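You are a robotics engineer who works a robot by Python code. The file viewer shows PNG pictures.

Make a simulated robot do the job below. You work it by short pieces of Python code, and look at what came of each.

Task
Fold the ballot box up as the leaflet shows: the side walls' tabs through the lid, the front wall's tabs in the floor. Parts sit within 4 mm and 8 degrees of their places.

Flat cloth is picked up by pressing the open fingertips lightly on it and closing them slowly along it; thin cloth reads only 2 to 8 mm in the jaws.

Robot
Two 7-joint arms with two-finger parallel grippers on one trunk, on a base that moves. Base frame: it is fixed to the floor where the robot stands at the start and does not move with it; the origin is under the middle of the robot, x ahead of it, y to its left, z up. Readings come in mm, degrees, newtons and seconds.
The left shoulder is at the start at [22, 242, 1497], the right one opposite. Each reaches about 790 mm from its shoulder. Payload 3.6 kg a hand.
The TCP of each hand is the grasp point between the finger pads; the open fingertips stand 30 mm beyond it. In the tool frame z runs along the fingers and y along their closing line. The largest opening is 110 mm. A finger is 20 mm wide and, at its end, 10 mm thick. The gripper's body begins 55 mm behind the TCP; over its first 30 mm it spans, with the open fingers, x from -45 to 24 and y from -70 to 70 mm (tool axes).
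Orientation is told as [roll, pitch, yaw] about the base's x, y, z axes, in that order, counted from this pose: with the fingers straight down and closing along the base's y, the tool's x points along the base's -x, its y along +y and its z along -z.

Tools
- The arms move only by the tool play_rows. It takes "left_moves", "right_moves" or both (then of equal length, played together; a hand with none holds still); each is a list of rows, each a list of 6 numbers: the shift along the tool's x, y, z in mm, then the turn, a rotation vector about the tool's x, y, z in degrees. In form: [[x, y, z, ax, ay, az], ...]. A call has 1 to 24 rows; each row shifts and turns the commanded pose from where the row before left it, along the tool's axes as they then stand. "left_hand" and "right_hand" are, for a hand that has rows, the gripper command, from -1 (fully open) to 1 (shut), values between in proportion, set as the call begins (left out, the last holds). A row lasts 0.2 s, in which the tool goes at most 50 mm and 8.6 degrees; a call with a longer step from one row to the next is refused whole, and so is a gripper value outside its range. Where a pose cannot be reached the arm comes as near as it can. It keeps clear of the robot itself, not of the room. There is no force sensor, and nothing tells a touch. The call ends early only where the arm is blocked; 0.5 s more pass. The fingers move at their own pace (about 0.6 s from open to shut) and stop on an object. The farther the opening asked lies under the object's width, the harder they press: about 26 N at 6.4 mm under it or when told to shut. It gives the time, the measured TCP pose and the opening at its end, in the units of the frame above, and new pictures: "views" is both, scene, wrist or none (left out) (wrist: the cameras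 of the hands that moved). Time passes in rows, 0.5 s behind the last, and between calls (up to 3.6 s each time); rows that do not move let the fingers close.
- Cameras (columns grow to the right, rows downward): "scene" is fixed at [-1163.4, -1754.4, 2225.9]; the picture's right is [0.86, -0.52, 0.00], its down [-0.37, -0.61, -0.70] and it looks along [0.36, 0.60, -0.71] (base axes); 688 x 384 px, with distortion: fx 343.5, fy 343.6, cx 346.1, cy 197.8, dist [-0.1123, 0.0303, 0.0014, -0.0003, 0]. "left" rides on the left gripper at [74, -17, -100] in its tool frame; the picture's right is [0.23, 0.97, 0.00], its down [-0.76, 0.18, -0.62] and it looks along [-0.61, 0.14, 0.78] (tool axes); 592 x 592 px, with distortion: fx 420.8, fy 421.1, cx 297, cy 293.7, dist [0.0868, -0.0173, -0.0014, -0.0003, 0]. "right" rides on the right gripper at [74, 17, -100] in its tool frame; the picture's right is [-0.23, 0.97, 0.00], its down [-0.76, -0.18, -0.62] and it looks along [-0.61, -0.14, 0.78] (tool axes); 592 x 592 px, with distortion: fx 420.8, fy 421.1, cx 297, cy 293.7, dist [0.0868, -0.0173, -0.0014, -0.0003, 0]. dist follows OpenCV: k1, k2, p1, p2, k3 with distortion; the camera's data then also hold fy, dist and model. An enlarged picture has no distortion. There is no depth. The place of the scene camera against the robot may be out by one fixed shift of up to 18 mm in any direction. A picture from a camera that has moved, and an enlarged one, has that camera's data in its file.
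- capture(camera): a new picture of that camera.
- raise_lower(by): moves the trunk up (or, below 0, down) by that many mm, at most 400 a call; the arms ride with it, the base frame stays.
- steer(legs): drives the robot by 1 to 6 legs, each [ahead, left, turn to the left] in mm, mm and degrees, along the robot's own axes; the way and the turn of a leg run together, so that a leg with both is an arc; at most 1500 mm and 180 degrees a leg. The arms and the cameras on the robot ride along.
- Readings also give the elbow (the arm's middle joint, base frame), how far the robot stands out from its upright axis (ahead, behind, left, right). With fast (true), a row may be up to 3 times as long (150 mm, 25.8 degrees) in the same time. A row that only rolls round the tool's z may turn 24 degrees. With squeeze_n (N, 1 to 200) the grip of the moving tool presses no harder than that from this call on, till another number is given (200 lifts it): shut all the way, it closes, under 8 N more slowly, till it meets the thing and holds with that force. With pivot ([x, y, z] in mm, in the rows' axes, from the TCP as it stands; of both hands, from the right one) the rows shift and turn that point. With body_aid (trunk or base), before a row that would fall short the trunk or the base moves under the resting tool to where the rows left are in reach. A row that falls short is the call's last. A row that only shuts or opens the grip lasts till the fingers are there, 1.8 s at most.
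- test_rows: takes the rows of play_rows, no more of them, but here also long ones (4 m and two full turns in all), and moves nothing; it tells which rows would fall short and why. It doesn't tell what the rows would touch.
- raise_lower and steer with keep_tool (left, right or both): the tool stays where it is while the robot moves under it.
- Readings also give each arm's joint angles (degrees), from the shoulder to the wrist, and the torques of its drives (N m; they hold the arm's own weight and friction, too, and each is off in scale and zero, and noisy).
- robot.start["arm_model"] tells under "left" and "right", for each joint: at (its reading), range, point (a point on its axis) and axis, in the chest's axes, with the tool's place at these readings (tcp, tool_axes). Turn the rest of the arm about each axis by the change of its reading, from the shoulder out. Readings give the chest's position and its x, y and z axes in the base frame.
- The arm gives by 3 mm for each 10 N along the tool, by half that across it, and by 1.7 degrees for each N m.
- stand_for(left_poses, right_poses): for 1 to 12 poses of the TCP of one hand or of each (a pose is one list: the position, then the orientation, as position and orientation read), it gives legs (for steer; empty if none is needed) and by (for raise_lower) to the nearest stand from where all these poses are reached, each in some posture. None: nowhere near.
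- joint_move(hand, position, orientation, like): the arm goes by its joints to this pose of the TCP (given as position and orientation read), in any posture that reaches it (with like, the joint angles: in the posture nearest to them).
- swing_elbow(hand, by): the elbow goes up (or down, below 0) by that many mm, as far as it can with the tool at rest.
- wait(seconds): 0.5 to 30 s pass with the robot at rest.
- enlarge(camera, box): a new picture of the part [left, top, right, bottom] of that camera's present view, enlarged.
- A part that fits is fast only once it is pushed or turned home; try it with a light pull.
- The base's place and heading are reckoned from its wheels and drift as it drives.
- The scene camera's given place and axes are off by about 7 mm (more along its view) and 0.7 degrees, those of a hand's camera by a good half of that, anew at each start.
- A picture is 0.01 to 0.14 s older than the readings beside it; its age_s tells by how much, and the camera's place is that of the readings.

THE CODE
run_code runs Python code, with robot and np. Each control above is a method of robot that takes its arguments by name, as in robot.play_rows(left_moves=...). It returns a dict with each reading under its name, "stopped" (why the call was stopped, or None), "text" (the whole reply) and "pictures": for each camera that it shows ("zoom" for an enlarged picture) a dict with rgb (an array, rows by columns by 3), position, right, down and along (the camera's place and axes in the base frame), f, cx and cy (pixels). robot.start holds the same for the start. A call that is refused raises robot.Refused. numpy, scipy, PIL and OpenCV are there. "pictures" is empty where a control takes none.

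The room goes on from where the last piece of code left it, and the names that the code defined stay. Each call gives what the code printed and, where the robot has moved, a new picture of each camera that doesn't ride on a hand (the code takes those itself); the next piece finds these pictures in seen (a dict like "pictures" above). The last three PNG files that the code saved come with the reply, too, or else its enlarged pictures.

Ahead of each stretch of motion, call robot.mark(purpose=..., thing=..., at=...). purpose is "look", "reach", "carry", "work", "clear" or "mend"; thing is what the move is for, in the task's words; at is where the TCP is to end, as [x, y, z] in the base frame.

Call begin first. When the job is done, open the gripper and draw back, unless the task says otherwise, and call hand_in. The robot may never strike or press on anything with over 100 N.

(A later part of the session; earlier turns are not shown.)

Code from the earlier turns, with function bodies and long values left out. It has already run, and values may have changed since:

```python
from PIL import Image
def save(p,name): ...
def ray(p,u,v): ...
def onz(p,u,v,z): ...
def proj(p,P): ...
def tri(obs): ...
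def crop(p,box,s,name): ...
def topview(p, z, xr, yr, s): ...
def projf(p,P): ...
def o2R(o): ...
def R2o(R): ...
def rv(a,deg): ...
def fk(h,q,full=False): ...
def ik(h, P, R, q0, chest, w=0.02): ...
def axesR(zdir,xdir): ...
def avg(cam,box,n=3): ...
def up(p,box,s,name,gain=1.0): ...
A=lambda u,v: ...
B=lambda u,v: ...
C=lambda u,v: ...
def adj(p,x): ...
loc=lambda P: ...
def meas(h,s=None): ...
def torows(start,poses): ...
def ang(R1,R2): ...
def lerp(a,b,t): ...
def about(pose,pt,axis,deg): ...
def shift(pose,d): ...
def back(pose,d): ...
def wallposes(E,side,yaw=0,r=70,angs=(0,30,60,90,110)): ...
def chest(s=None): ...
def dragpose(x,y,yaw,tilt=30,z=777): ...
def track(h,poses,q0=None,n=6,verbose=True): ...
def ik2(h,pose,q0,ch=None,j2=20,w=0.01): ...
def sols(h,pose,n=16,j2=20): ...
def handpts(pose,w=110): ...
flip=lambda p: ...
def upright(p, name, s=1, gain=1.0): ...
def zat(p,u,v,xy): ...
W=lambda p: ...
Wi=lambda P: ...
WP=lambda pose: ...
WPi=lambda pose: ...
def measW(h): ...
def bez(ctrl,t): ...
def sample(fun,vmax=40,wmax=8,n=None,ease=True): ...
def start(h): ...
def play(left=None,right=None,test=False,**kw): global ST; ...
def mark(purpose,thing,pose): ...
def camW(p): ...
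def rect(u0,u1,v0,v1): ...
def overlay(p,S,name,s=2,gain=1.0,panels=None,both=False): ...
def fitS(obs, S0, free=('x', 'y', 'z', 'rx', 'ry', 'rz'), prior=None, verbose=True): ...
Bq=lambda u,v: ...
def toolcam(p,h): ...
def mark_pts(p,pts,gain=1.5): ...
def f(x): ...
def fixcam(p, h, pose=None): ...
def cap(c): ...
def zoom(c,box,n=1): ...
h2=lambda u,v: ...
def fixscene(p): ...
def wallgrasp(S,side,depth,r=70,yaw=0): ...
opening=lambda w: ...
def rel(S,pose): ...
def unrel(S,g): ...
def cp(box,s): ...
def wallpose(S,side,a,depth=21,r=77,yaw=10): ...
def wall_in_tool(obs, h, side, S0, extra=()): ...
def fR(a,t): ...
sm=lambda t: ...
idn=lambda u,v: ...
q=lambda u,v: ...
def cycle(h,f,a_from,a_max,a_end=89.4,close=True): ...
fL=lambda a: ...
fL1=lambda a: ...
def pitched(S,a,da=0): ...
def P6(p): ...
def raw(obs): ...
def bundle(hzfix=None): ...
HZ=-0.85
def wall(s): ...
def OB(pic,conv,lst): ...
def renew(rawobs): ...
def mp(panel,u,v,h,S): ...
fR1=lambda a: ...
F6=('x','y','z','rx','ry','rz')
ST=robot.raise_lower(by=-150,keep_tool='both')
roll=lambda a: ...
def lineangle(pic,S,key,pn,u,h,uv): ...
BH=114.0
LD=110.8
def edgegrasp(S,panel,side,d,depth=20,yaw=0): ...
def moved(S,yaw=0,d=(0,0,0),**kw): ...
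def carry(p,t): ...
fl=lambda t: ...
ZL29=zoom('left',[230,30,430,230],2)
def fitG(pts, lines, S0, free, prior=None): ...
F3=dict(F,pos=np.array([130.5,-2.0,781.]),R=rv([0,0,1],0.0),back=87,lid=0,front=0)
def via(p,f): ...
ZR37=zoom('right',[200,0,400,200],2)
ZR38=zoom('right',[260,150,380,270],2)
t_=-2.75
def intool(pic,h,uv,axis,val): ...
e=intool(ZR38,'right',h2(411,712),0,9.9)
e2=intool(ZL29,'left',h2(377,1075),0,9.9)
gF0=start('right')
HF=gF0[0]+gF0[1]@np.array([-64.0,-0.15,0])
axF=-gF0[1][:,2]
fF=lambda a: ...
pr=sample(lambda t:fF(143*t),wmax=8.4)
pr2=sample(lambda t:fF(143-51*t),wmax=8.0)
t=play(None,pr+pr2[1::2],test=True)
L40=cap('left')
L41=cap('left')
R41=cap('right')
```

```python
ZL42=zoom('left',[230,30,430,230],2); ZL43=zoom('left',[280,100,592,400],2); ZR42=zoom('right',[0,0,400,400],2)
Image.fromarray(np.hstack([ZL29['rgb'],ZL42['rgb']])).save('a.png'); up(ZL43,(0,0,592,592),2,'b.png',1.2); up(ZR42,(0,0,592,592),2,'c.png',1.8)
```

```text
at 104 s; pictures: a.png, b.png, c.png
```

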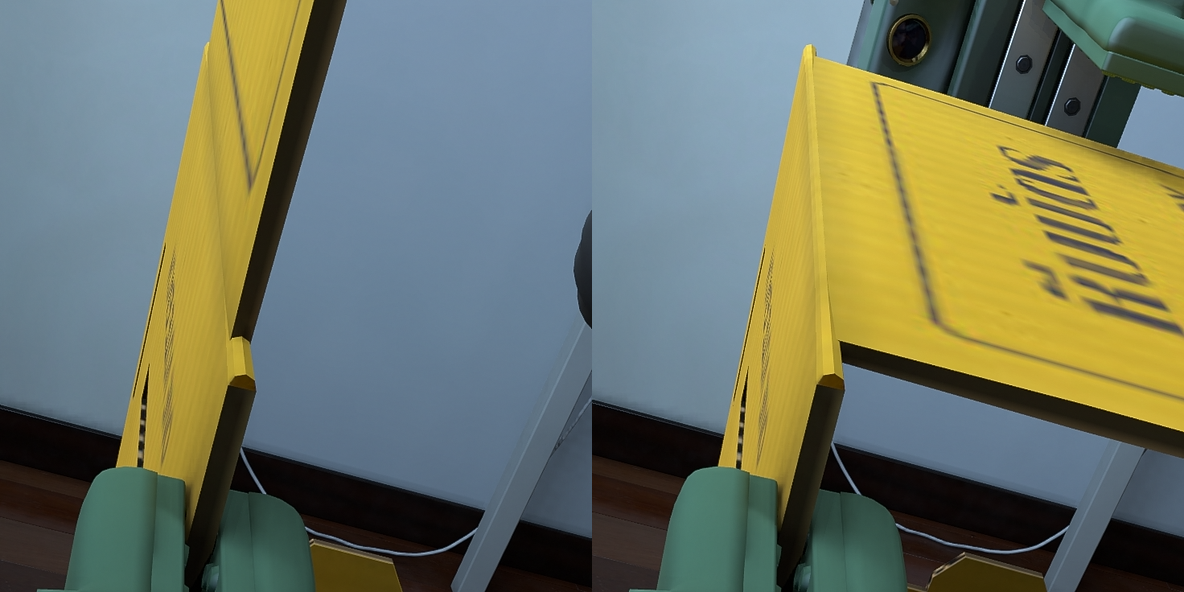

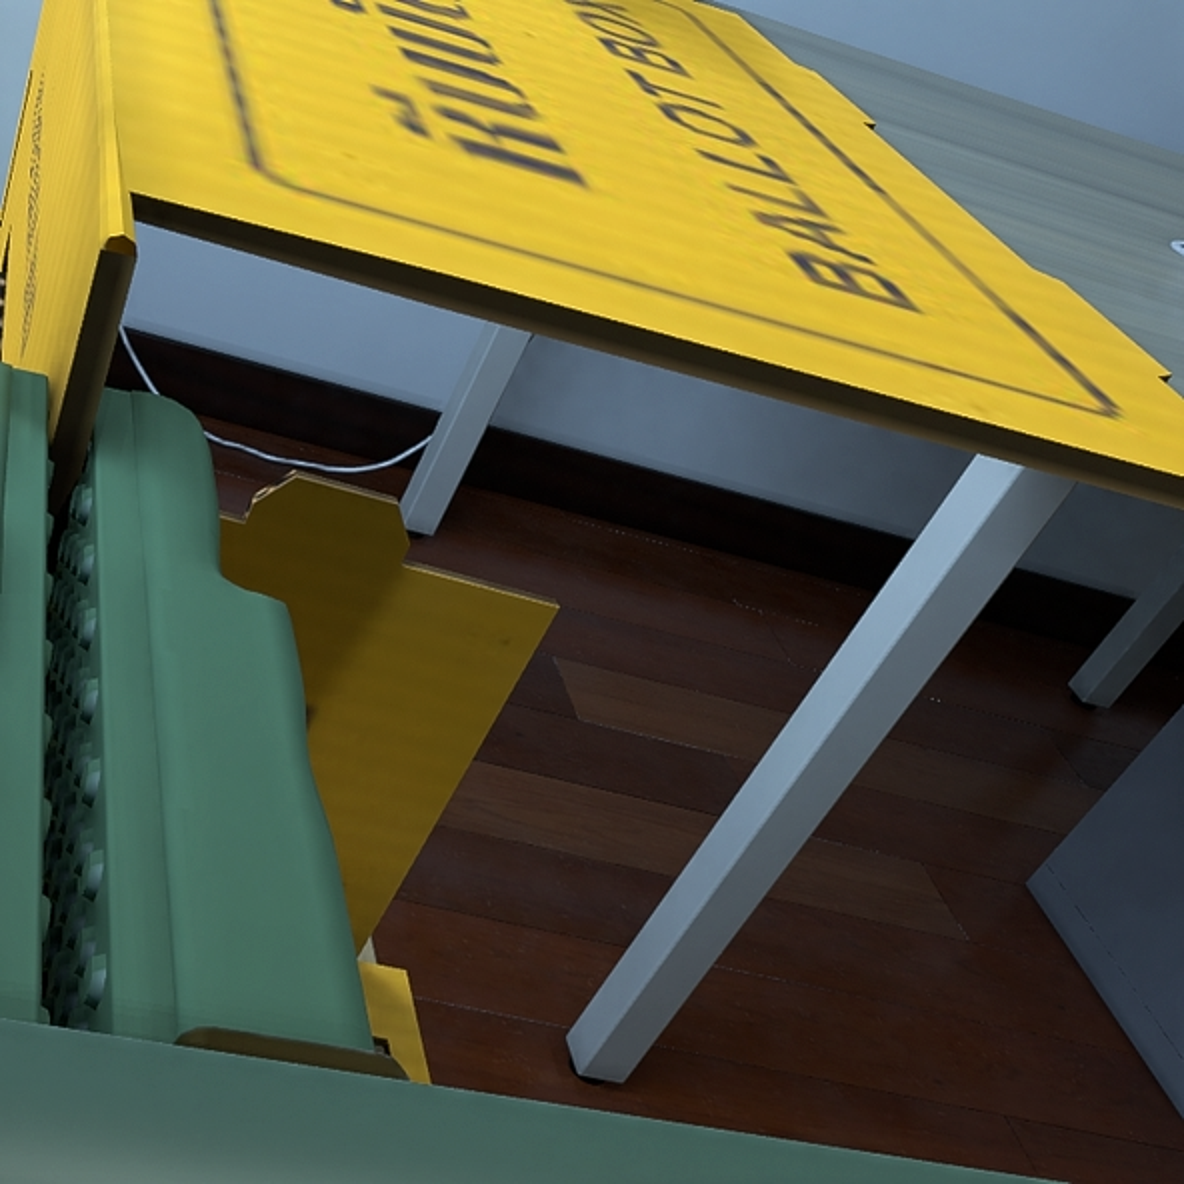

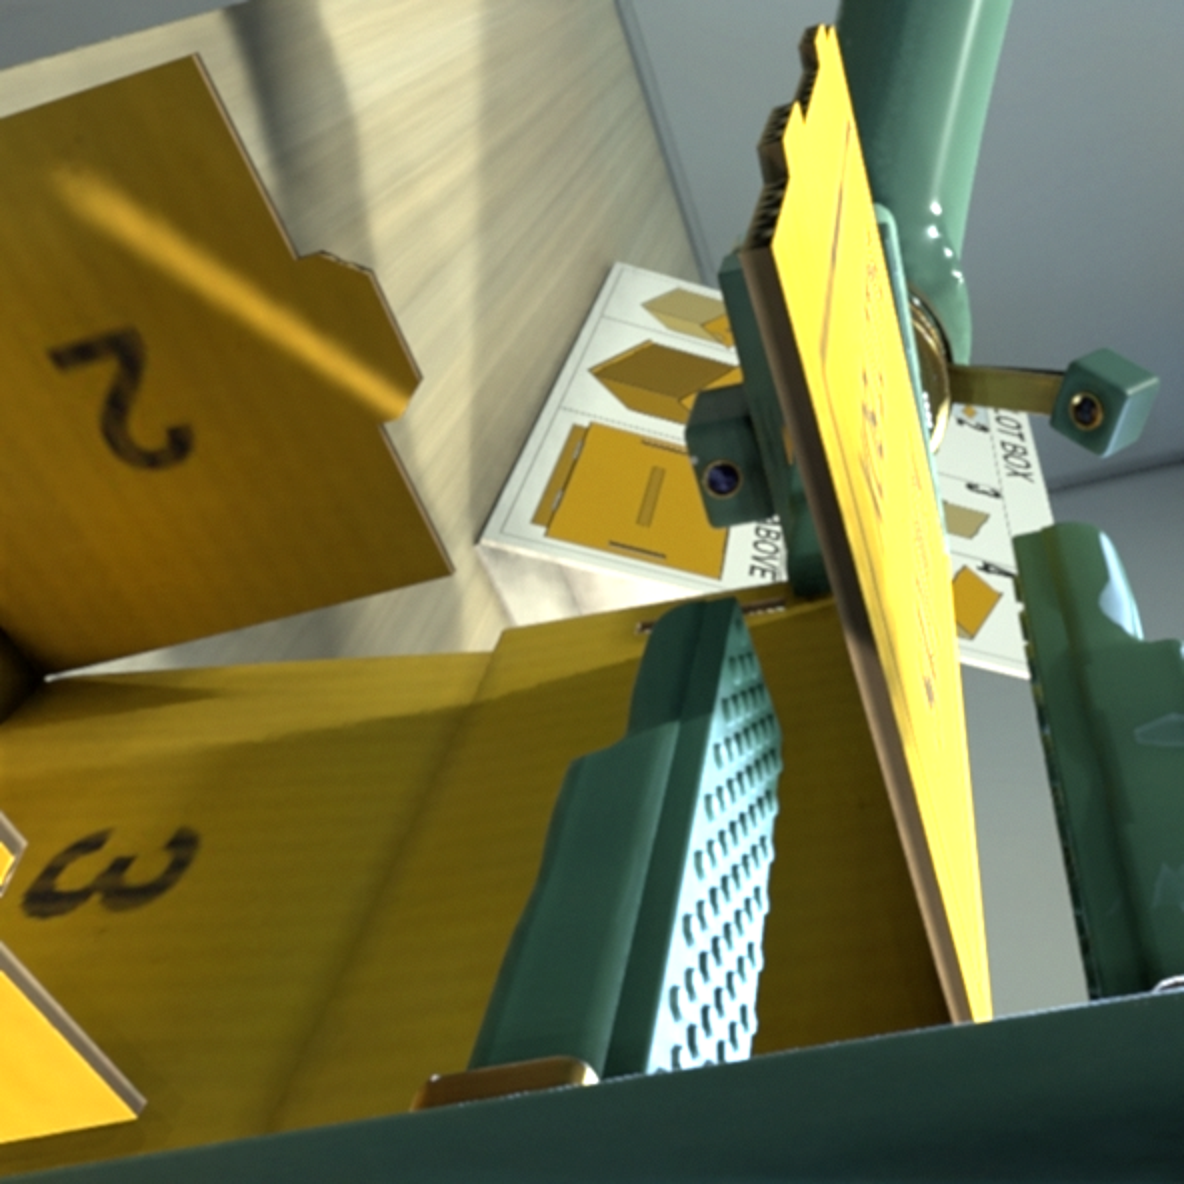

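```python
pts=OB(ZR42,h2,[('L',-108.5,191.8,0,191,56),('L',-72.4,191.8,0,296,260),('L',-66,204.8,0,370,273),('L',-43.8,204.8,0,418,381),('L',-37.4,191.8,0,381,423),('L',-1.3,191.8,0,449,575),('R',-1.3,-191.8,-3,137,1118),('R',-1.3,-191.8,0,148,1103)])
pts+=[(ZR42,'lid',114.4,92.4,0,*h2(504,631)),(ZR42,'back',113.2,82,0,*h2(493,652)),(ZR42,'front',336.9,-82,0,*h2(743,253)),(ZR42,'front',336.9,-82,t_,*h2(772,247)),(ZR42,'front',336.9,82,t_,*h2(833,27)),(ZR42,'lid',151,83.35,0,*h2(634,623))]
lines=[(ZR42,'L',(-1.25,90),(-1.25,150),0,*h2(48,677)),(ZR42,'back',(10,82),(90,82),0,*h2(60,680)),(ZR42,'L',(-108.1,90),(-108.1,150),0,*h2(0,119)),(ZR42,'R',(-1.25,-90),(-1.25,-150),t_,*h2(0,1143)),(ZR42,'front',(240,-82),(330,-82),t_,*h2(974,1021)),(ZR42,'lid',(120,92.4),(150,92.4),0,*h2(785,581)),(ZR42,'back',(113.4,-50),(113.4,50),0,*h2(270,1125))]
S0_=dict(F3,pos=np.array([105,-2,781.5]),back=73,lid=14,front=92,L=89.5,Rr=89.5)
Sg=fitG(pts,lines,S0_,F6+('back','lid','front'),prior={'rx':.5,'ry':.5,'y':2})
ptsL=OB(ZL43,h2,[('R',-108.5,-191.8,0,558,607),('R',-72.4,-191.8,0,402,567),('R',-66,-204.8,0,398,505),('R',-43.8,-204.8,0,296,475),('floor',-122.5,-80.5,0,406,969)])
ptsL+=[(ZL43,'lid',224.8,92.4,t_,*h2(104,250)),(ZL43,'lid',224.8,92.4,0,*h2(137,257)),(ZL42,'lid',224.8,-92.4,t_,213,50)]
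linesL=[(ZL43,'front',(240,82),(330,82),t_,*h2(132,193)),(ZL43,'front',(240,82),(330,82),t_,*h2(1184,482)),(ZL43,'R',(-108.1,-90),(-108.1,-150),0,*h2(360,955)),(ZL43,'front',(336.9,-20),(336.9,20),t_,*h2(950,198)),(ZL43,'lid',(150,92.4),(220,92.4),t_,*h2(50,440))]
Sh=fitG(ptsL,linesL,Sg,F6+('back','lid','front'),prior={'rx':.5,'ry':.5,'y':2,'z':2})
for S_ in (Sg,Sh): print('lid hinge',mp('lid',BH,0,HZ,S_))
P,R=start('left'); print('by left hand',P+R@np.array([-84.6,0.5,113.5]),np.round(R,3).tolist())
```

```text
pos [115.2   1.4 780.9] rot [-0.16, -0.31, -0.38] {'L': 89.5, 'Rr': 89.5, 'back': 79.03, 'lid': 7.88, 'front': 92.09} res [ 0.4  0.5 -0.7  0.5 -1.   1.2 -0.3  1.2 -1.6  1.3  0.4  0.3 -0.6  0.1
 -1.2 -0.1  1.1 -0.   0.1 -0.1 -0.5  0.7  0.5 -0.  -0.3 -1.7  2.4  0.1
  0.7  3.9 -0.3  0.7 -1.5  0.1 -0.1  0.7 -0.1 -0.2]
pos [113.   -5.4 781.7] rot [-0.26, -0.36, -0.06] {'L': 89.5, 'Rr': 89.5, 'back': 77.6, 'lid': 10.43, 'front': 91.03} res [ 0.2 -0.  -0.3 -0.5  0.1  0.2 -0.1  0.7  0.2 -0.  -0.5  0.9  0.2  1.5
  0.   0.1  2.9  0.1  0.1 -0.1  0.1 -1.4  0.1 -0.1 -0. ]
lid hinge [136.3   1.6 892.1]
lid hinge [136.8  -4.9 892.3]
by left hand [135.   -4.2 893.9] [[0.052, -0.999, -0.0], [0.0, 0.0, -1.0], [0.999, 0.052, -0.0]]
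at 104 s; pictures: none, as the robot has not moved
```

```python
gL5=start('left'); HLid=gL5[0]+gL5[1]@np.array([-84.6,0.5,0]); axLid=gL5[1][:,2]
def lidpose(phi,da,dz):  # phi: lid's slope above level
    return shift(about(gL5,HLid,axLid,93.0-phi),[da,0,dz])
print(lidpose(0,0,0)[1].round(2))
def fl(t):
    phi=93+(17.5-93)*t; s_=sm((t-0.3)/0.55); return lidpose(phi,-25*s_,3.0*s_)
pl=sample(fl,wmax=6.5,vmax=20)
sr=start('right')
hovR=(np.array([114-85,-2,896+62+30.]),axesR([0,0,-1],[-1,0,0]))
pr=sample(lambda t:bez([sr,back(sr,70),(np.array([60,-175,1060.]),lerp(sr,hovR,0.5)[1]),(np.array([35,-60,1060.]),lerp(sr,hovR,1.0)[1]),hovR],t),vmax=30,wmax=7.5)
pl=[gL5]*2+pl
print(len(pl),len(pr))
n=max(len(pl),len(pr))
for i in range(n):
    a=pl[min(i,len(pl)-1)]; b=pr[min(i,len(pr)-1)]
    print('lid front',(a[0]+27*a[1][:,0])[[0,2]],'right tip',b[0]+30*b[1][:,2])
t=play(pl,pr,test=True)
```

```text
[[-1. -0. -0.]
 [ 0. -0. -1.]
 [ 0. -1. -0.]]
15 15
lid front [ 141.3 1005.4] right tip [  78.1  -78.5 1002.5]
lid front [ 141.3 1005.4] right tip [  75.3 -101.1 1006.3]
lid front [ 135.2 1005.5] right tip [  72.1 -109.9 1009.7]
lid front [ 123.  1004.9] right tip [  68.7 -113.3 1012.3]
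lid front [ 110.9 1002.9] right tip [  65.3 -113.6 1014.3]
lid front [ 99.1 999.6] right tip [  61.8 -111.5 1015.5]
lid front [ 86.5 995.2] right tip [  58.2 -107.4 1016.1]
lid front [ 71.9 989.8] right tip [  54.5 -101.5 1015.9]
lid front [ 56.6 983.5] right tip [  50.7  -93.6 1014.8]
lid front [ 41.7 976.2] right tip [  46.7  -83.5 1012.4]
lid front [ 28.3 967.8] right tip [  42.5  -70.6 1008.1]
lid front [ 17.7 958.4] right tip [  38.   -53.8 1000.4]
lid front [ 10.7 947.9] right tip [ 33.4 -32.2 986.9]
lid front [  5.7 936.7] right tip [ 30.1 -11.5 968.8]
lid front [  3.7 931. ] right tip [ 29.  -2. 958.]
right hand would fall short: row 7, 8, 9, 10, 11, 12 (row 7: joint 3, 5 at its end (1 is at the shoulder); short by 4.0 mm and 4.0 degrees; another posture of the arm reaches the last pose; with body_aid the robot looks for a place from which the rows are in reach)
at 104 s; pictures: scene
```

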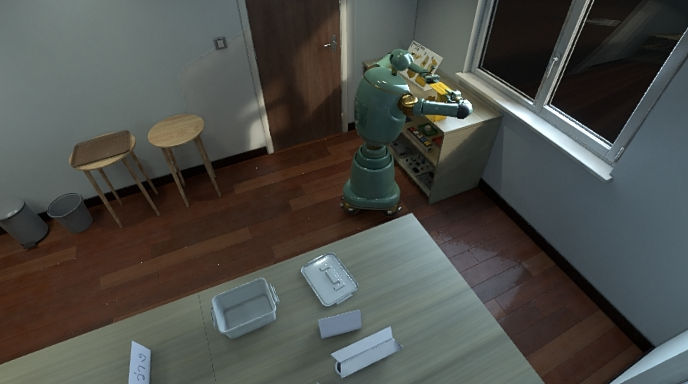

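```python
tipR=np.array([114-85,-2,896+60.])
def cand(el,az,xd):
    zd=np.array([np.cos(np.radians(el))*np.cos(np.radians(az)),np.cos(np.radians(el))*np.sin(np.radians(az)),-np.sin(np.radians(el))])
    return (tipR-30*zd,axesR(zd,xd))
def pathR(h):
    mid=lambda p,f:(lambda R_:(np.array(p,float)-30*R_[:,2],R_))(lerp(sr,h,f)[1])
    return sample(lambda t:bez([sr,back(sr,70),mid([60,-150,1020],0.5),mid([35,-60,1025],1.0),h],t),vmax=30,wmax=7.5)
Sv=dict(F3,pos=np.array([112,-2,781.5]),back=90,lid=72.5,front=92)
for el,az,xd in ((45,90,[-1,0,0]),(55,90,[-1,0,0]),(55,60,[-1,0,0]),(60,30,[-1,0,0]),(50,45,[-1,-.5,0]),(40,45,[0,0,1]),(55,45,[0,0,1]),(35,20,[0,0,1]),(50,90,[0,0,1])):
    h=cand(el,az,xd); pp=pathR(h)+[shift(h,[0,0,-62])]
    r_=robot.test_rows(right_moves=torows(sr,pp))['text'][:110]
    c=fixcam(R41,'right',h); uv=projf(c,[mp('lid',169,80.5,-2.75,Sv),mp('lid',169,-80.5,-2.75,Sv)])
    print(el,az,xd,len(pp),'cam',c['position'],'slots px',uv.round().tolist(),r_)
```

```text
45 90 [-1, 0, 0] 11 cam [ -42.9  -84.7 1059.6] slots px [[361.0, 182.0], [92.0, 375.0]] every row is in reach
55 90 [-1, 0, 0] 12 cam [ -42.9  -65.4 1072.4] slots px [[390.0, 181.0], [99.0, 346.0]] right hand would fall short: row 8, 9, 12 (row 8: joint 3, 5 at its end (1 is at the shoulder); short by 27.0 
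55 60 [-1, 0, 0] 13 cam [ -77.6  -44.1 1053.9] slots px [[396.0, 131.0], [112.0, 321.0]] right hand would fall short: row 7, 8, 9, 10, 11, 12, 13 (row 7: joint 3, 5 at its end (1 is at the shoulder);
60 30 [-1, 0, 0] 15 cam [ -92.8  -12.1 1044.3] slots px [[443.0, 115.0], [123.0, 264.0]] right hand would fall short: row 7, 8, 9, 10, 11, 12, 13, 14, 15 (row 7: joint 3, 5 at its end (1 is at the sh
50 45 [-1, -0.5, 0] 14 cam [ -93.2  -64.5 1018.3] slots px [[395.0, 150.0], [41.0, 213.0]] right hand would fall short: row 7, 8, 9, 10, 11, 12, 13, 14 (row 7: joint 3, 5 at its end (1 is at the should
40 45 [0, 0, 1] 19 cam [   0.8  -51.1 1095.7] slots px [[224.0, 116.0], [526.0, 300.0]] every row is in reach
55 45 [0, 0, 1] 20 cam [  27.7  -24.3 1105.1] slots px [[205.0, 68.0], [512.0, 275.0]] every row is in reach
35 20 [0, 0, 1] 21 cam [ -28.6  -38.7 1090.4] slots px [[177.0, 182.0], [525.0, 219.0]] right hand would fall short: row 13, 14, 15, 16, 17, 18, 19, 20, 21 (row 13: joint 4 at its end (1 is at the s
50 90 [0, 0, 1] 17 cam [  43.8  -31.6 1103.1] slots px [[354.0, 43.0], [418.0, 407.0]] right hand would fall short: row 10, 11, 12, 13, 14 (row 10: joint 3, 5 at its end (1 is at the shoulder); sho
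at 104 s; pictures: scene
```

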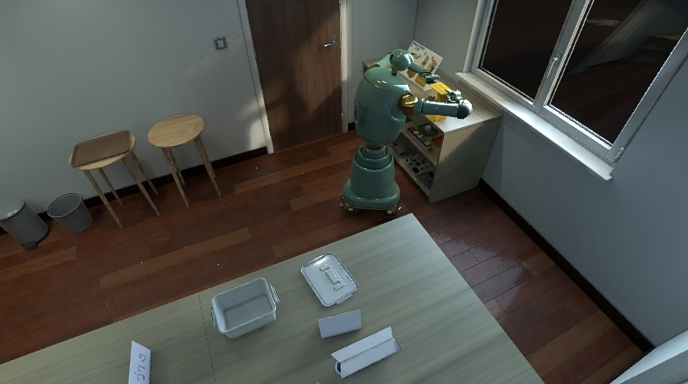

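```python
tipR=np.array([17,-12,963.]); hovR=cand(43,90,[-1,0,0])
mid=lambda p,f:(lambda R_:(np.array(p,float)-30*R_[:,2],R_))(lerp(sr,hovR,f)[1])
fr=lambda t:bez([sr,back(sr,85),mid([55,-150,1015],0.5),mid([30,-70,1020],1.0),hovR],t)
pr=sample(fr,vmax=24,n=15)
for i in range(15):
    a=pl[i]; b=pr[i]; print('lid front',(a[0]+27*a[1][:,0])[[0,2]],'right tip',b[0]+30*b[1][:,2],'low finger',b[0]+30*b[1][:,2]+25*b[1][:,1]*-np.sign(b[1][2,1]))
t=play(pl,pr,test=True)
```

```text
lid front [ 141.3 1005.4] right tip [  78.4  -72.1 1001.9] low finger [ 77.9 -72.1 976.9]
lid front [ 141.3 1005.4] right tip [  77.6  -88.2 1002.4] low finger [ 77.2 -88.6 977.4]
lid front [ 135.2 1005.5] right tip [  75.4 -104.2 1003.4] low finger [  75.  -105.4  978.4]
lid front [ 123.  1004.9] right tip [  70.5 -118.2 1005.4] low finger [  70.1 -121.3  980.6]
lid front [ 110.9 1002.9] right tip [  64.3 -122.3 1007.2] low finger [  64.  -127.7  982.8]
lid front [ 99.1 999.6] right tip [  58.  -119.3 1008.3] low finger [  57.7 -127.   984.5]
lid front [ 86.5 995.2] right tip [  51.4 -111.3 1008.3] low finger [  51.2 -121.2  985.3]
lid front [ 71.9 989.8] right tip [  44.6  -99.  1006.8] low finger [  44.5 -111.   984.9]
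lid front [ 56.6 983.5] right tip [  38.6  -85.2 1003.8] low finger [ 38.5 -98.8 982.8]
lid front [ 41.7 976.2] right tip [ 33.4 -71.1 999.5] low finger [ 33.4 -86.  979.4]
lid front [ 28.3 967.8] right tip [ 28.9 -57.1 993.8] low finger [ 28.8 -72.9 974.4]
lid front [ 17.7 958.4] right tip [ 24.9 -43.4 986.8] low finger [ 24.9 -59.8 967.9]
lid front [ 10.7 947.9] right tip [ 21.4 -30.3 978.3] low finger [ 21.4 -47.1 959.8]
lid front [  5.7 936.7] right tip [ 18.3 -17.8 968.4] low finger [ 18.3 -34.9 950.1]
lid front [  3.7 931. ] right tip [ 17. -12. 963.] low finger [ 17.  -29.  944.7]
every row is in reach
at 104 s; pictures: scene
```

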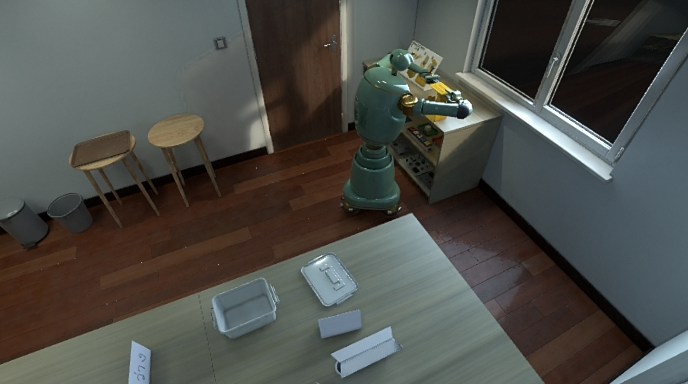

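```python
fr=lambda t:bez([sr,back(sr,100),mid([50,-175,1025],0.55),mid([25,-60,1040],1.0),hovR],t)
pr=sample(fr,vmax=24,n=18)
def boxdist(P,S):
    best=1e9
    for pn,(u0,u1),hw in (('lid',(BH,BH+LD),92.4),('front',(BH+LD,341),82)):
        o=mp(pn,u0,0,-1.4,S); eu=mp(pn,u0+1,0,-1.4,S)-o; ev=S['R'][:,1]
        q=o+np.clip((P-o)@eu,0,u1-u0)*eu+np.clip((P-o)@ev,-hw,hw)*ev; best=min(best,np.linalg.norm(P-q)-1.4)
    return best
for i in range(18):
    a=pl[min(i,len(pl)-1)]; b=pr[i]
    hg=a[0]+a[1]@np.array([-84.6,0.5,0]); phi=np.degrees(np.arctan2(a[1][2,0],-a[1][0,0]))
    S_=dict(F3,pos=np.array([hg[0],-3,hg[2]-113.2]),back=90,lid=90-phi,front=92)
    print(i,round(phi),round(min(boxdist(x,S_) for x in handpts(b,30)),1),b[0]+30*b[1][:,2])
t=play(pl,pr,test=True)
```

```text
0 93 9.4 [  78.4  -71.4 1001.9]
1 93 9.9 [  77.9  -86.3 1002.4]
2 90 20.1 [  76.6 -101.1 1003.4]
3 84 30.5 [  74.2 -115.5 1005.1]
4 77 44.3 [  69.6 -128.7 1008.3]
5 71 48.4 [  63.4 -134.5 1012.1]
6 65 45.3 [  57.1 -132.7 1015.1]
7 58 38.7 [  50.7 -125.4 1017.1]
8 52 31.0 [  44.4 -113.8 1017.8]
9 46 26.3 [  39.2 -100.9 1016.8]
10 40 26.0 [  34.6  -87.6 1014.3]
11 33 31.2 [  30.7  -74.3 1010.5]
12 27 37.3 [  27.2  -61.2 1005.3]
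13 21 42.4 [ 24.2 -48.5 998.6]
14 18 40.2 [ 21.6 -36.6 990.3]
15 18 30.3 [ 19.4 -25.7 980.5]
16 18 19.0 [ 17.7 -16.1 969.2]
17 18 12.8 [ 17. -12. 963.]
every row is in reach
at 104 s; pictures: scene
```

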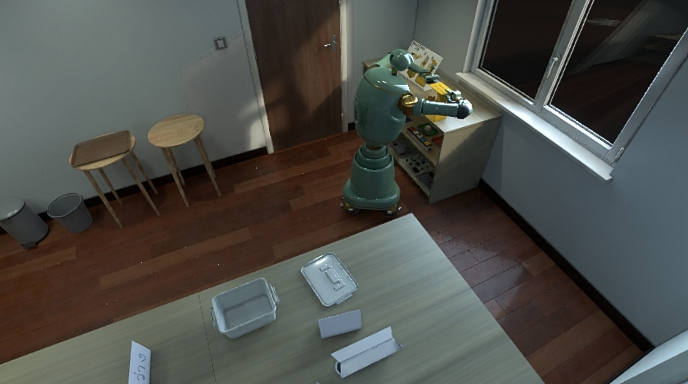

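```python
mark('work','lid',pl[-1]); play(pl,pr)
R44=cap('right'); L44=cap('left'); overlay(R44,Sv,'a.png',gain=1.1); overlay(L44,Sv,'b.png',gain=1.1)
```

```text
left at [ 27.6 108.4 924.1] err [-1.9 -0.9  1.3] [-0.1 -0.   0.1] w 2.0 q [97.0, 55.8, -113.3, 104.3, -147.5, -52.5, -8.4] tq [12.27, 1.15, 4.11, 1.3, 0.31, -0.59, -0.03]
right at [ 16.8 -30.9 986.2] err [-0.2  3.1  2.7] [-0.2 -0.1 -0.1] w 29.7 q [150.0, 23.9, -144.3, 115.3, -158.3, -27.7, 4.7] tq [13.97, -0.01, 5.17, -3.17, 0.27, 0.1, 0.03]
at 108 s; pictures: scene, a.png, b.png
```

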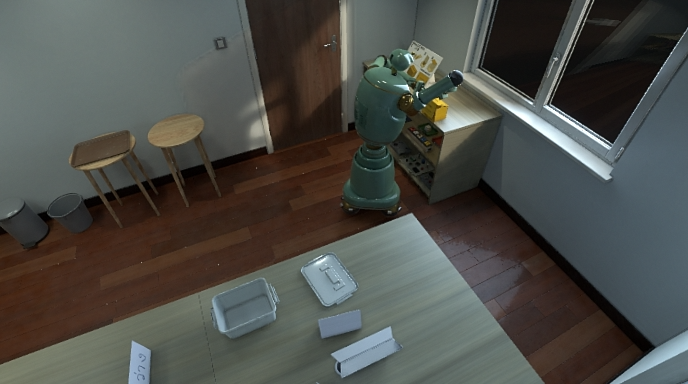

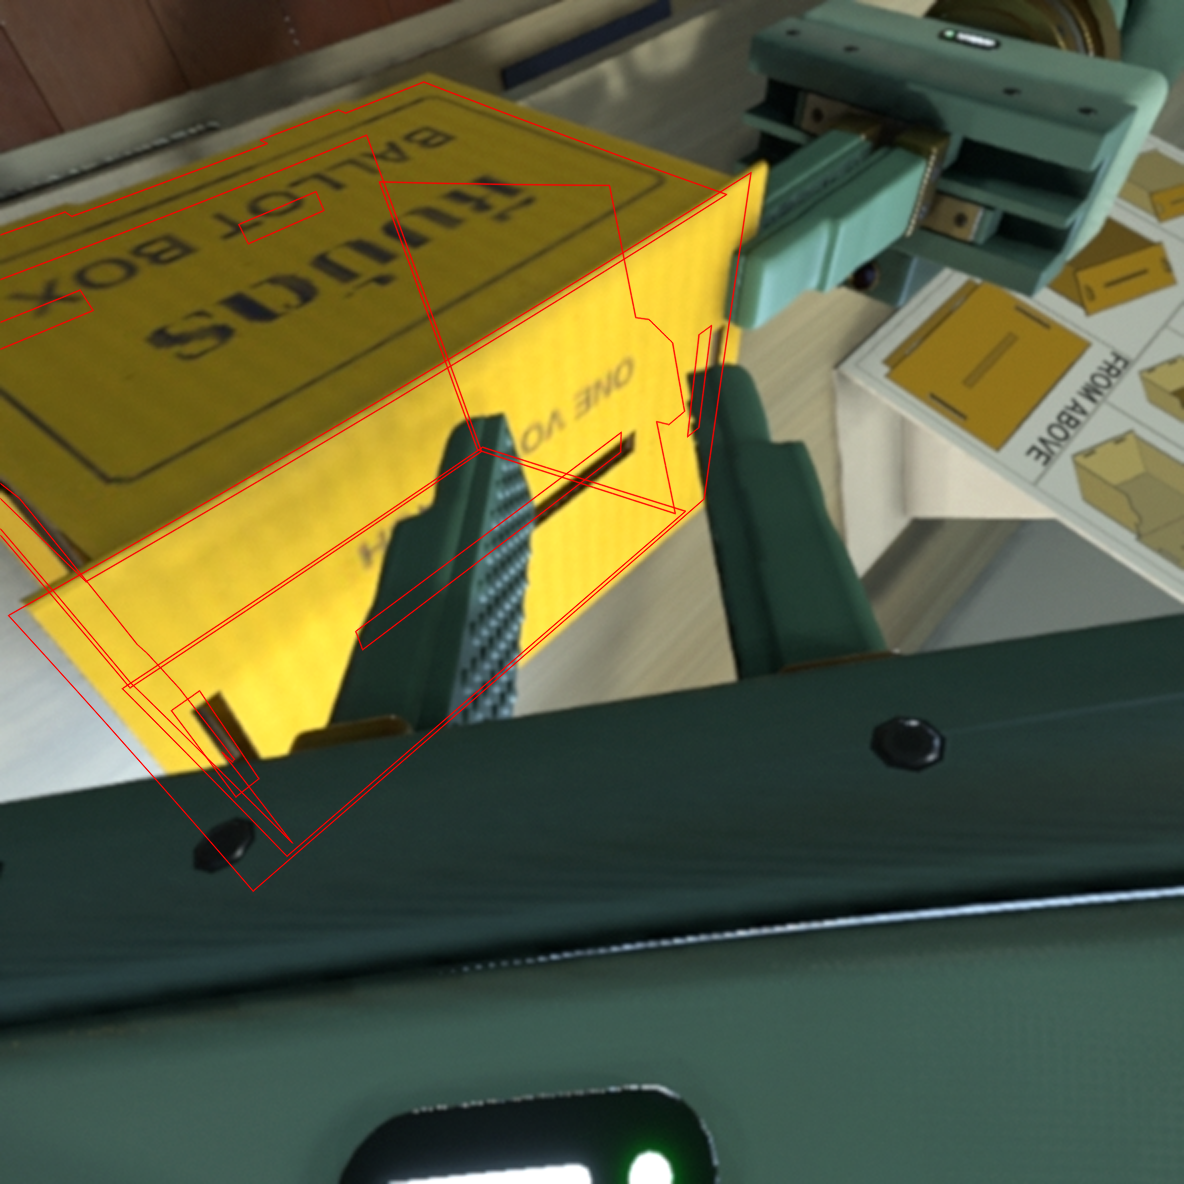

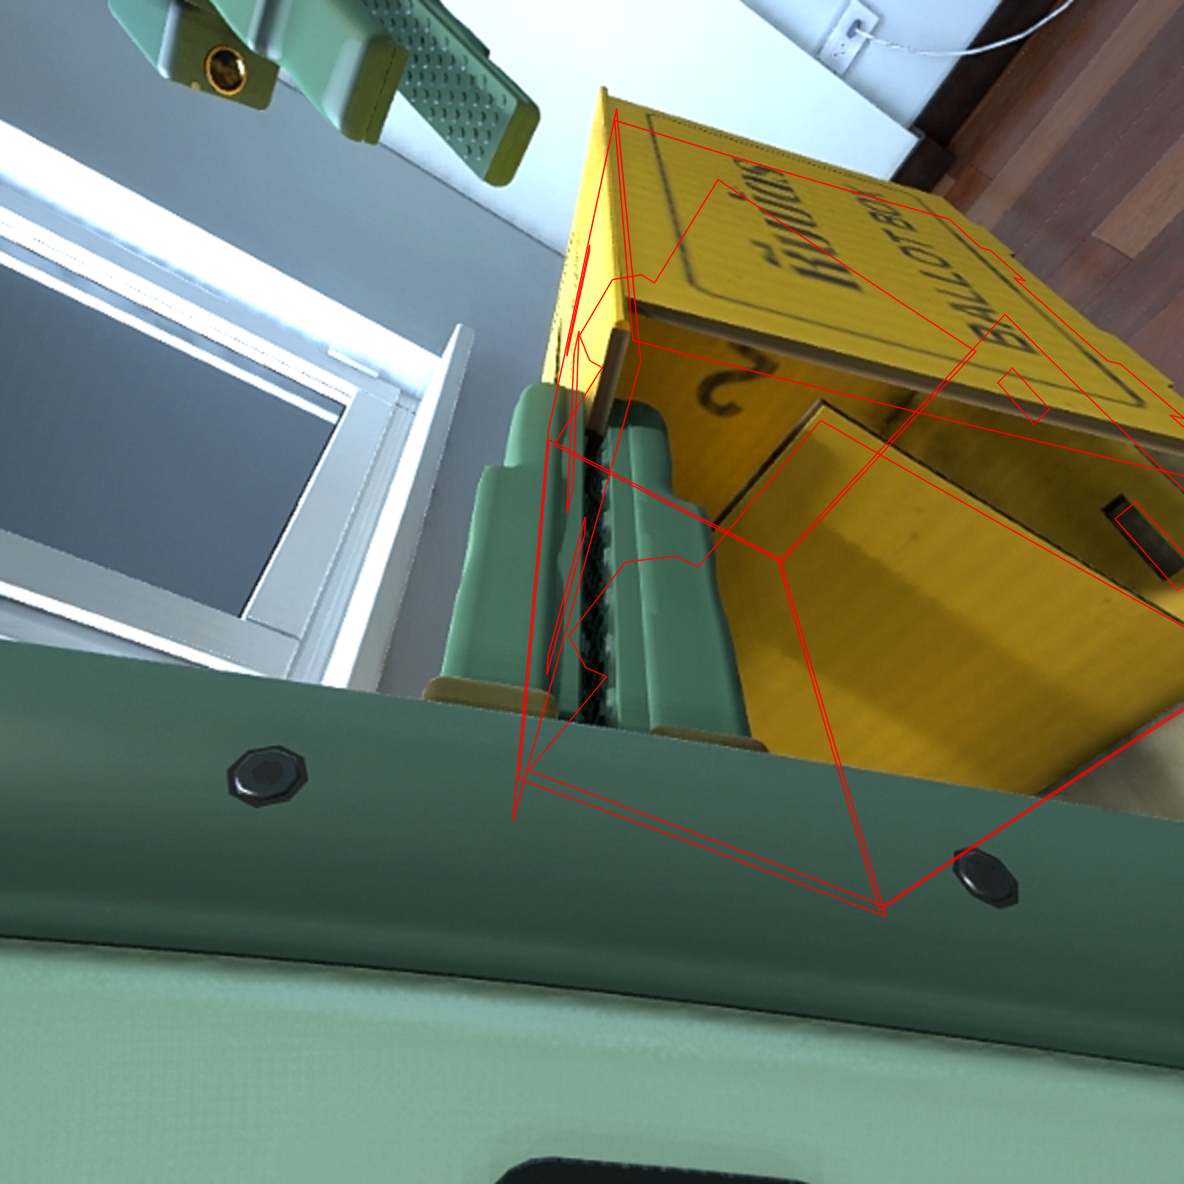

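```python
ZR45=zoom('right',[60,300,160,400],3); ZR46=zoom('right',[310,100,410,200],3); ZR47=zoom('right',[0,225,100,325],3)
ZL45=zoom('left',[280,110,592,420],2)
Image.fromarray(np.vstack([np.hstack([ZR45['rgb'],ZR46['rgb']]),np.hstack([ZR47['rgb'],ZR47['rgb']*0])])).save('a.png'); up(ZL45,(0,0,592,592),2,'b.png',1.4)
sc=zoom('scene',[422,92,458,128],3); up(sc,(150,0,550,382),3,'c.png',1.2)
```

```text
at 108 s; pictures: a.png, b.png, c.png
```

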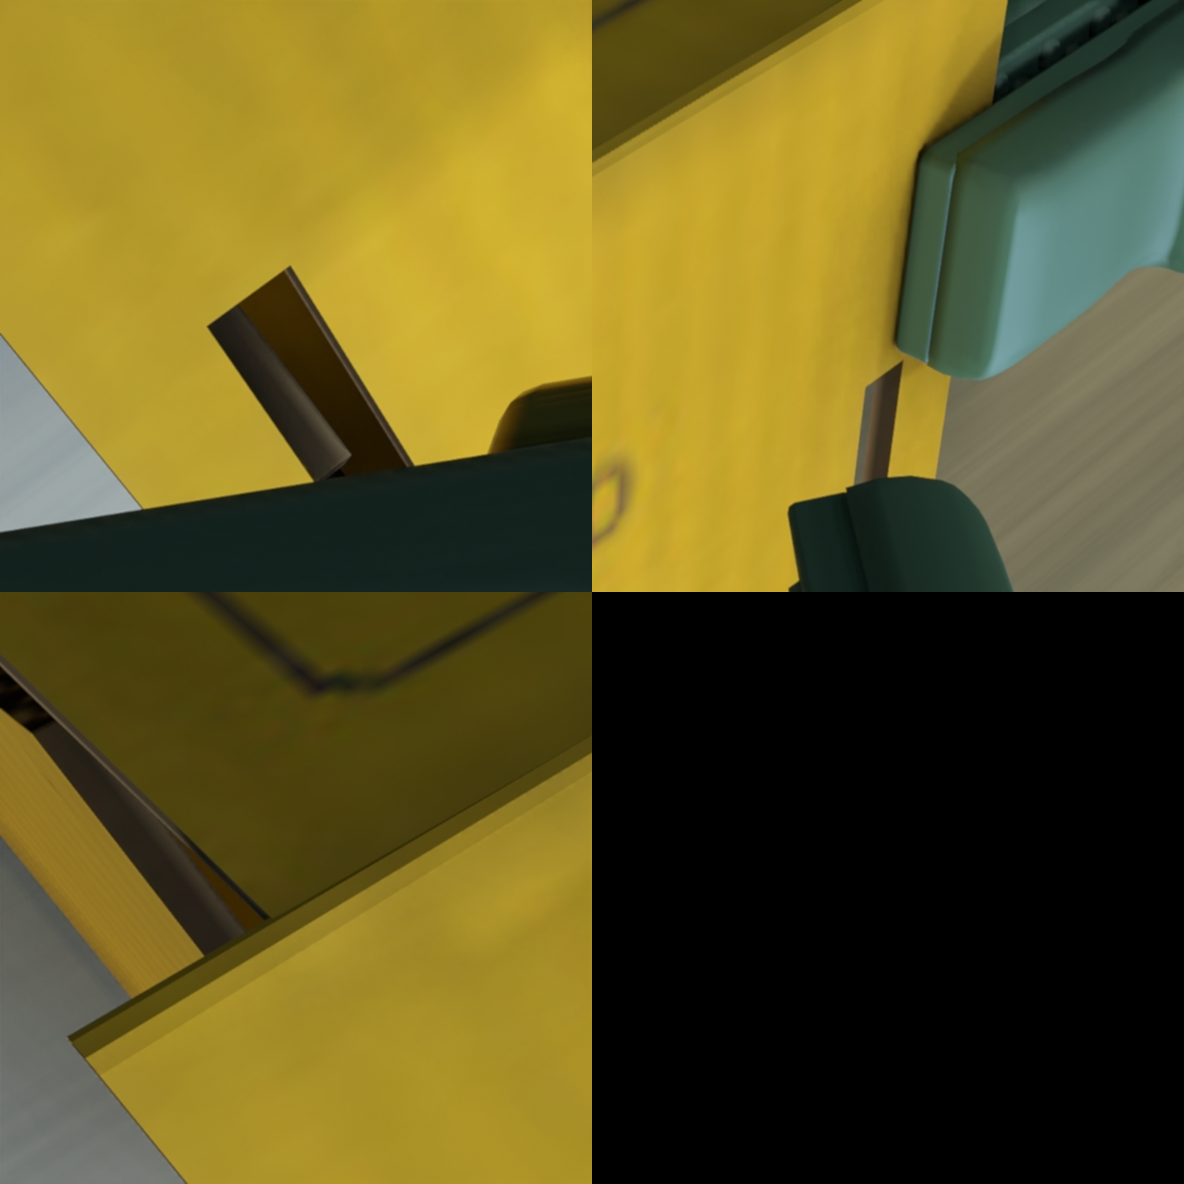

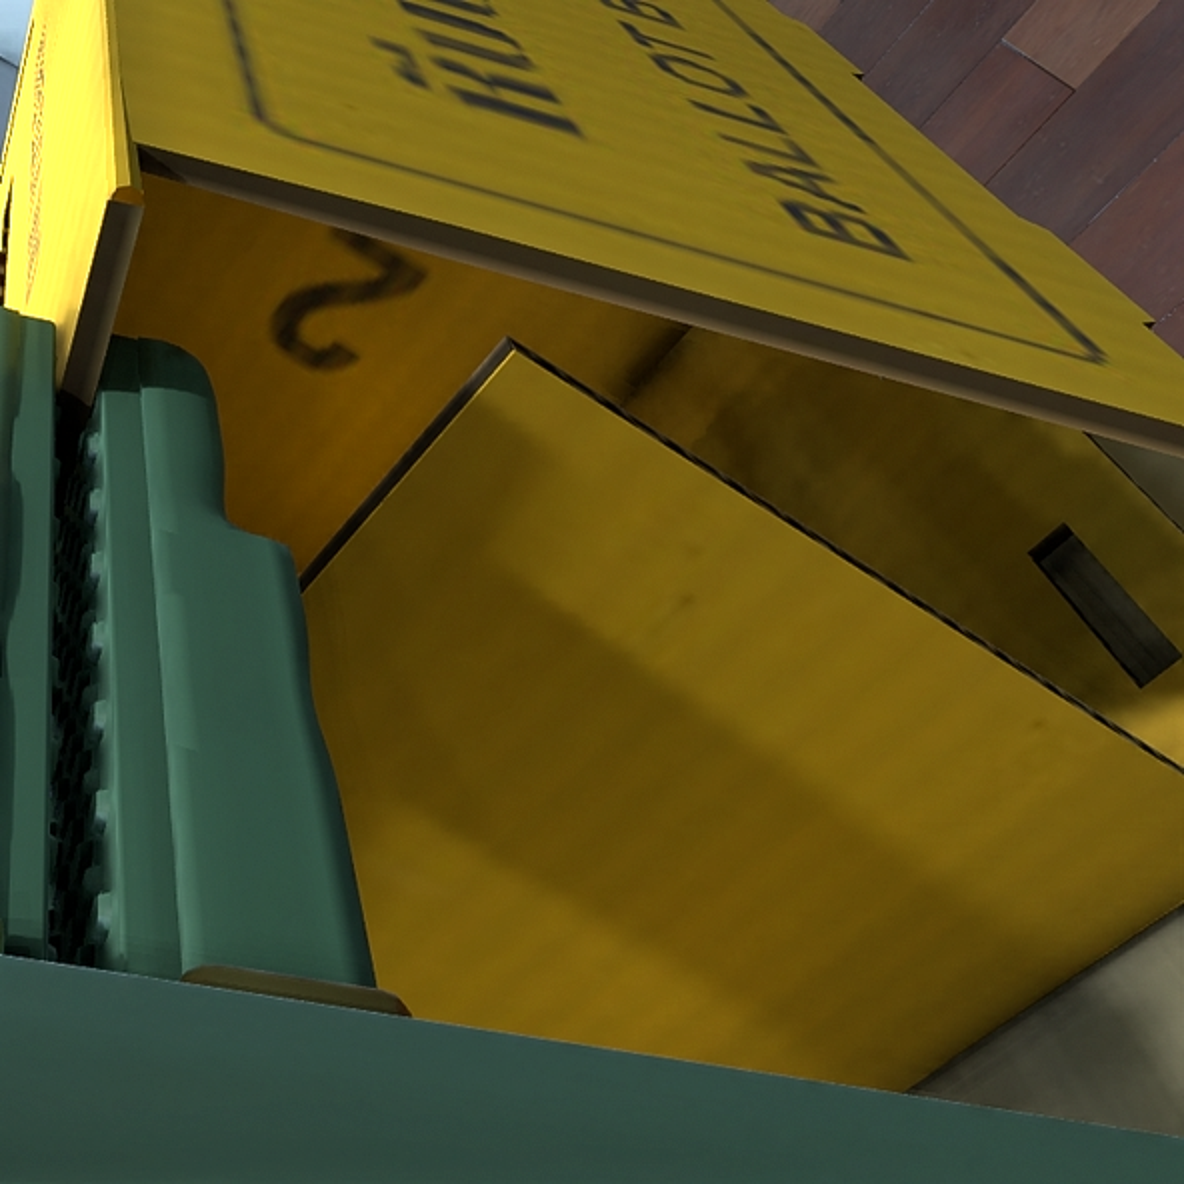

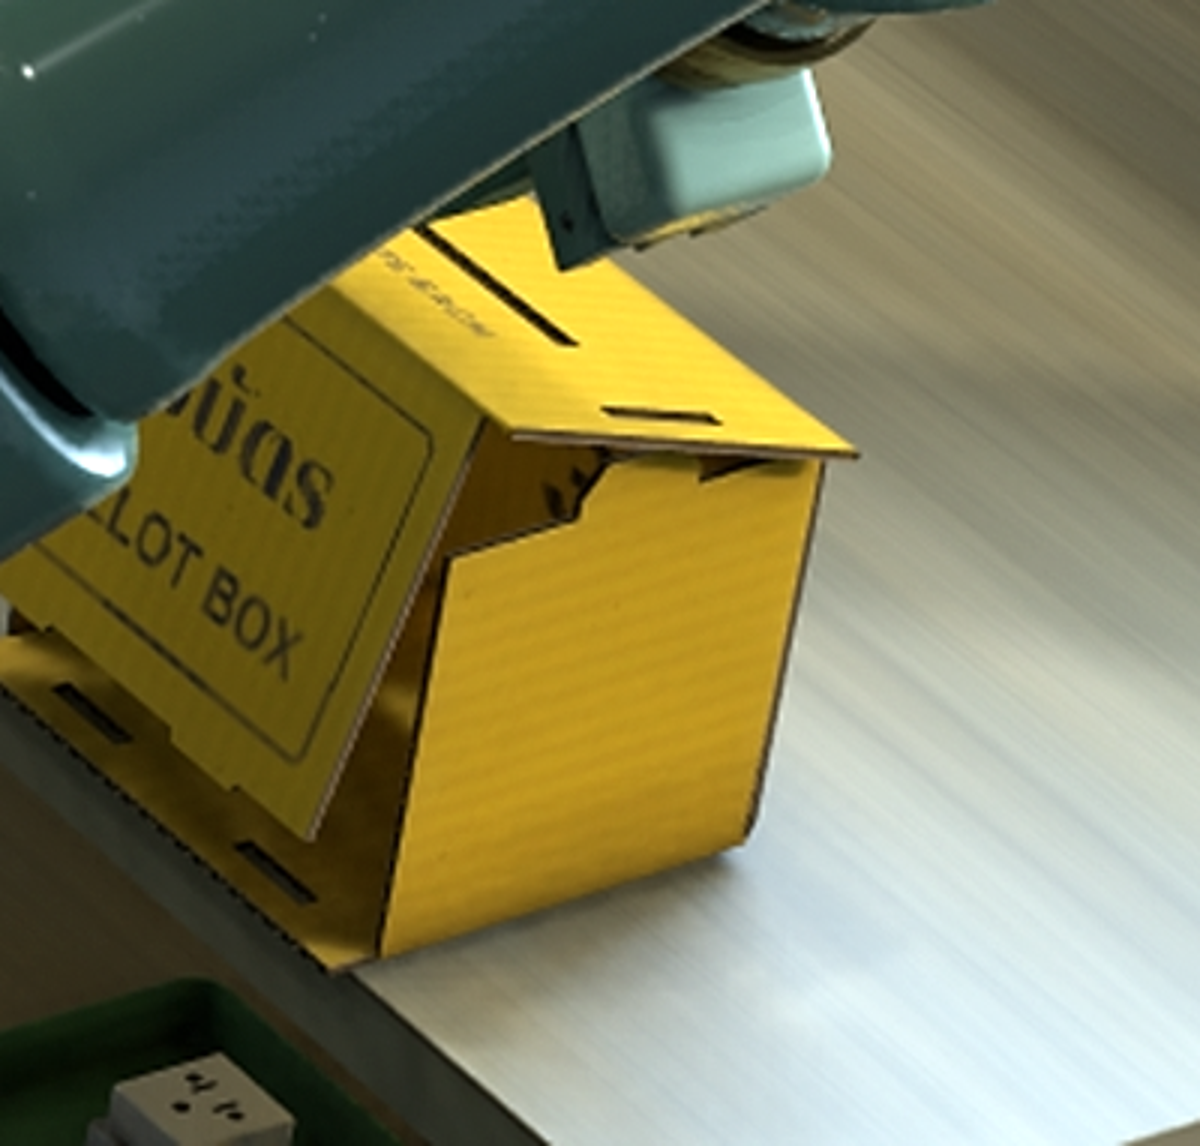

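```python
o2=lambda u,v:(u-592,v); o3=lambda u,v:(u,v-592)
pts=[(ZR45,'lid',187.3,-83.35,t_,207,326),(ZR45,'lid',187.3,-77.65,t_,290,265),(ZR46,'lid',187.3,83.35,t_,*o2(902,361)),(ZR46,'lid',187.3,77.65,t_,*o2(866,386)),(ZR47,'lid',224.8,-92.4,t_,*o3(96,1068)),
 (ZR45,'R',-43.6,-203.7,0,351,456),(ZR47,'R',-108.1,-190.9,t_,*o3(35,735))]
lines=[(ZR45,'lid',(151,-83.35),(187,-83.35),t_,314,482),(ZR45,'lid',(151,-77.65),(187,-77.65),t_,413,466),(ZR45,'lid',(151,-92.4),(187,-92.4),t_,0,333),(ZR45,'lid',(151,-92.4),(187,-92.4),t_,143,508),(ZR47,'lid',(151,-92.4),(187,-92.4),t_,*o3(187,1184)),
 (ZR46,'lid',(151,92.4),(187,92.4),t_,*o2(1006,0)),(ZR46,'lid',(151,92.4),(187,92.4),t_,*o2(936,478)),(ZR45,'R',(-44,-203.7),(-65,-203.7),0,240,305),(ZR47,'R',(-108,-190.9),(-80,-190.9),t_,*o3(203,956)),(ZR47,'R',(-108,-190.9),(-80,-190.9),0,*o3(246,931)),(ZR47,'R',(-108,-79.95),(-80,-79.95),-2.75,*o3(0,833)),(ZR47,'R',(-108,-79.95),(-80,-79.95),-2.75,*o3(130,997))]
Si=fitG(pts,lines,dict(Sv,pos=Sv['pos']+[0,3,0]),F6+('Rr','back','lid'),prior={'rx':.5,'ry':1,'back':2})
ptsL=[(ZL45,'lid',224.8,92.4,t_,*h2(109,200)),(ZL45,'lid',224.8,92.4,0,*h2(143,207)),(ZL45,'L',-108.1,190.9,t_,*h2(515,349)),(ZL45,'L',-108.1,190.9,0,*h2(508,336)),(ZL45,'floor',-107.3,25.5,0,*h2(1027,553)),(ZL45,'floor',-113.1,25.5,0,*h2(1066,522)),(ZL45,'floor',-107.3,54.6,0,*h2(1142,689)),(ZL45,'floor',-113.1,54.6,0,*h2(1183,657)),(L44,'lid',224.8,-92.4,t_,*h2(601,90))]
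linesL=[(ZL45,'front',(240,82),(330,82),t_,*h2(138,144)),(ZL45,'front',(240,82),(330,82),t_,*h2(1184,428)),(ZL45,'L',(-108,190.9),(-80,190.9),t_,*h2(303,594)),(ZL45,'L',(-108.1,90),(-108.1,150),t_,*h2(1184,774)),(ZL45,'lid',(150,92.4),(220,92.4),t_,*h2(60,388)),(ZL45,'floor',(-122.1,0),(-122.1,30),0,*h2(1087,434)),(ZL45,'floor',(-20,-79.1),(-80,-79.1),0,*h2(690,326)),(ZL45,'front',(336.9,-20),(336.9,20),t_,*h2(940,143))]
Sj=fitG(ptsL,linesL,Sv,F6+('L','back','lid','front'),prior={'rx':.5,'ry':1,'back':2})
Sj2=fitG(ptsL,linesL,Sv,F6+('L','lid','front'),prior={'rx':.5,'ry':1})
```

```text
pos [111.5  -1.  784.1] rot [-0.34, -0.48, -0.18] {'L': 90.1, 'Rr': 89.65, 'back': 89.64, 'lid': 73.29, 'front': 92.0} res [-0.3 -0.3 -0.8  0.2  0.3 -0.3  0.3 -0.1  0.2  0.7 -0.2  0.1  0.1 -0.
 -0.2  0.5 -0.2 -0.2 -0.3  0.5 -0.4  0.6  0.6  0.1 -0.3  0.1 -0.3 -0.2
 -0.1]
pos [112.2  -4.3 787.2] rot [-0.37, -1.63, 0.03] {'L': 89.77, 'Rr': 90.0, 'back': 89.44, 'lid': 72.55, 'front': 91.49} res [ 0.   1.3  0.4  1.7  0.   0.2  0.1 -0.2  0.9  0.   0.2  0.1 -0.4 -1.
 -0.  -1.  -0.7  0.1  2.9  0.1 -0.1  0.8  0.4 -0.  -0.5 -0.1 -0.3 -0.7
 -0.1]
pos [112.4  -5.4 785.8] rot [-0.47, -1.39, -0.05] {'L': 90.56, 'Rr': 90.0, 'back': 90.0, 'lid': 71.36, 'front': 92.42} res [-0.3  0.8  0.   1.1 -0.4  0.3 -0.2 -0.   1.1  0.1  0.4  0.2 -0.3 -1.
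 -0.1 -1.  -1.1 -0.6  3.6  0.4 -0.   0.8 -0.3 -0.1 -1.2 -0.5 -0.4 -0.6]
at 108 s; pictures: none, as the robot has not moved
```

```python
pl=[lidpose(17.5-8.5*t,-25-0.5*t,3.0-1.5*t) for t in (0.25,0.5,0.75,1.0)]
mark('work','lid',pl[-1]); play(pl,[start('right')],right_hand=1)
ZR48=zoom('right',[60,295,160,395],2); ZR49=zoom('right',[305,125,405,225],2); L48=cap('left'); R48=cap('right')
Image.fromarray(np.vstack([np.hstack([ZR48['rgb'],ZR49['rgb']]),np.hstack([R48['rgb'],L48['rgb']])])).save('a.png')
sc=zoom('scene',[422,92,458,128],2); up(sc,(150,0,550,382),3,'c.png',1.2)
```

```text
left at [ 23.9 108.2 909. ] err [-2.1 -1.1 -0.2] [-0.2 -0.1  0.1] w 2.0 q [93.4, 55.6, -111.3, 103.5, -149.0, -52.7, -17.7] tq [12.64, 1.37, 3.99, 1.51, 0.27, -0.37, -0.13]
right at [ 16.5 -31.2 986.5] err [-0.5  2.7  3. ] [-0.1 -0.1 -0.1] w 0.0 q [150.0, 24.0, -144.3, 115.3, -158.4, -27.8, 4.7] tq [13.58, -0.25, 4.97, -3.4, 0.33, 0.03, 0.04]
at 109 s; pictures: scene, a.png, c.png
```

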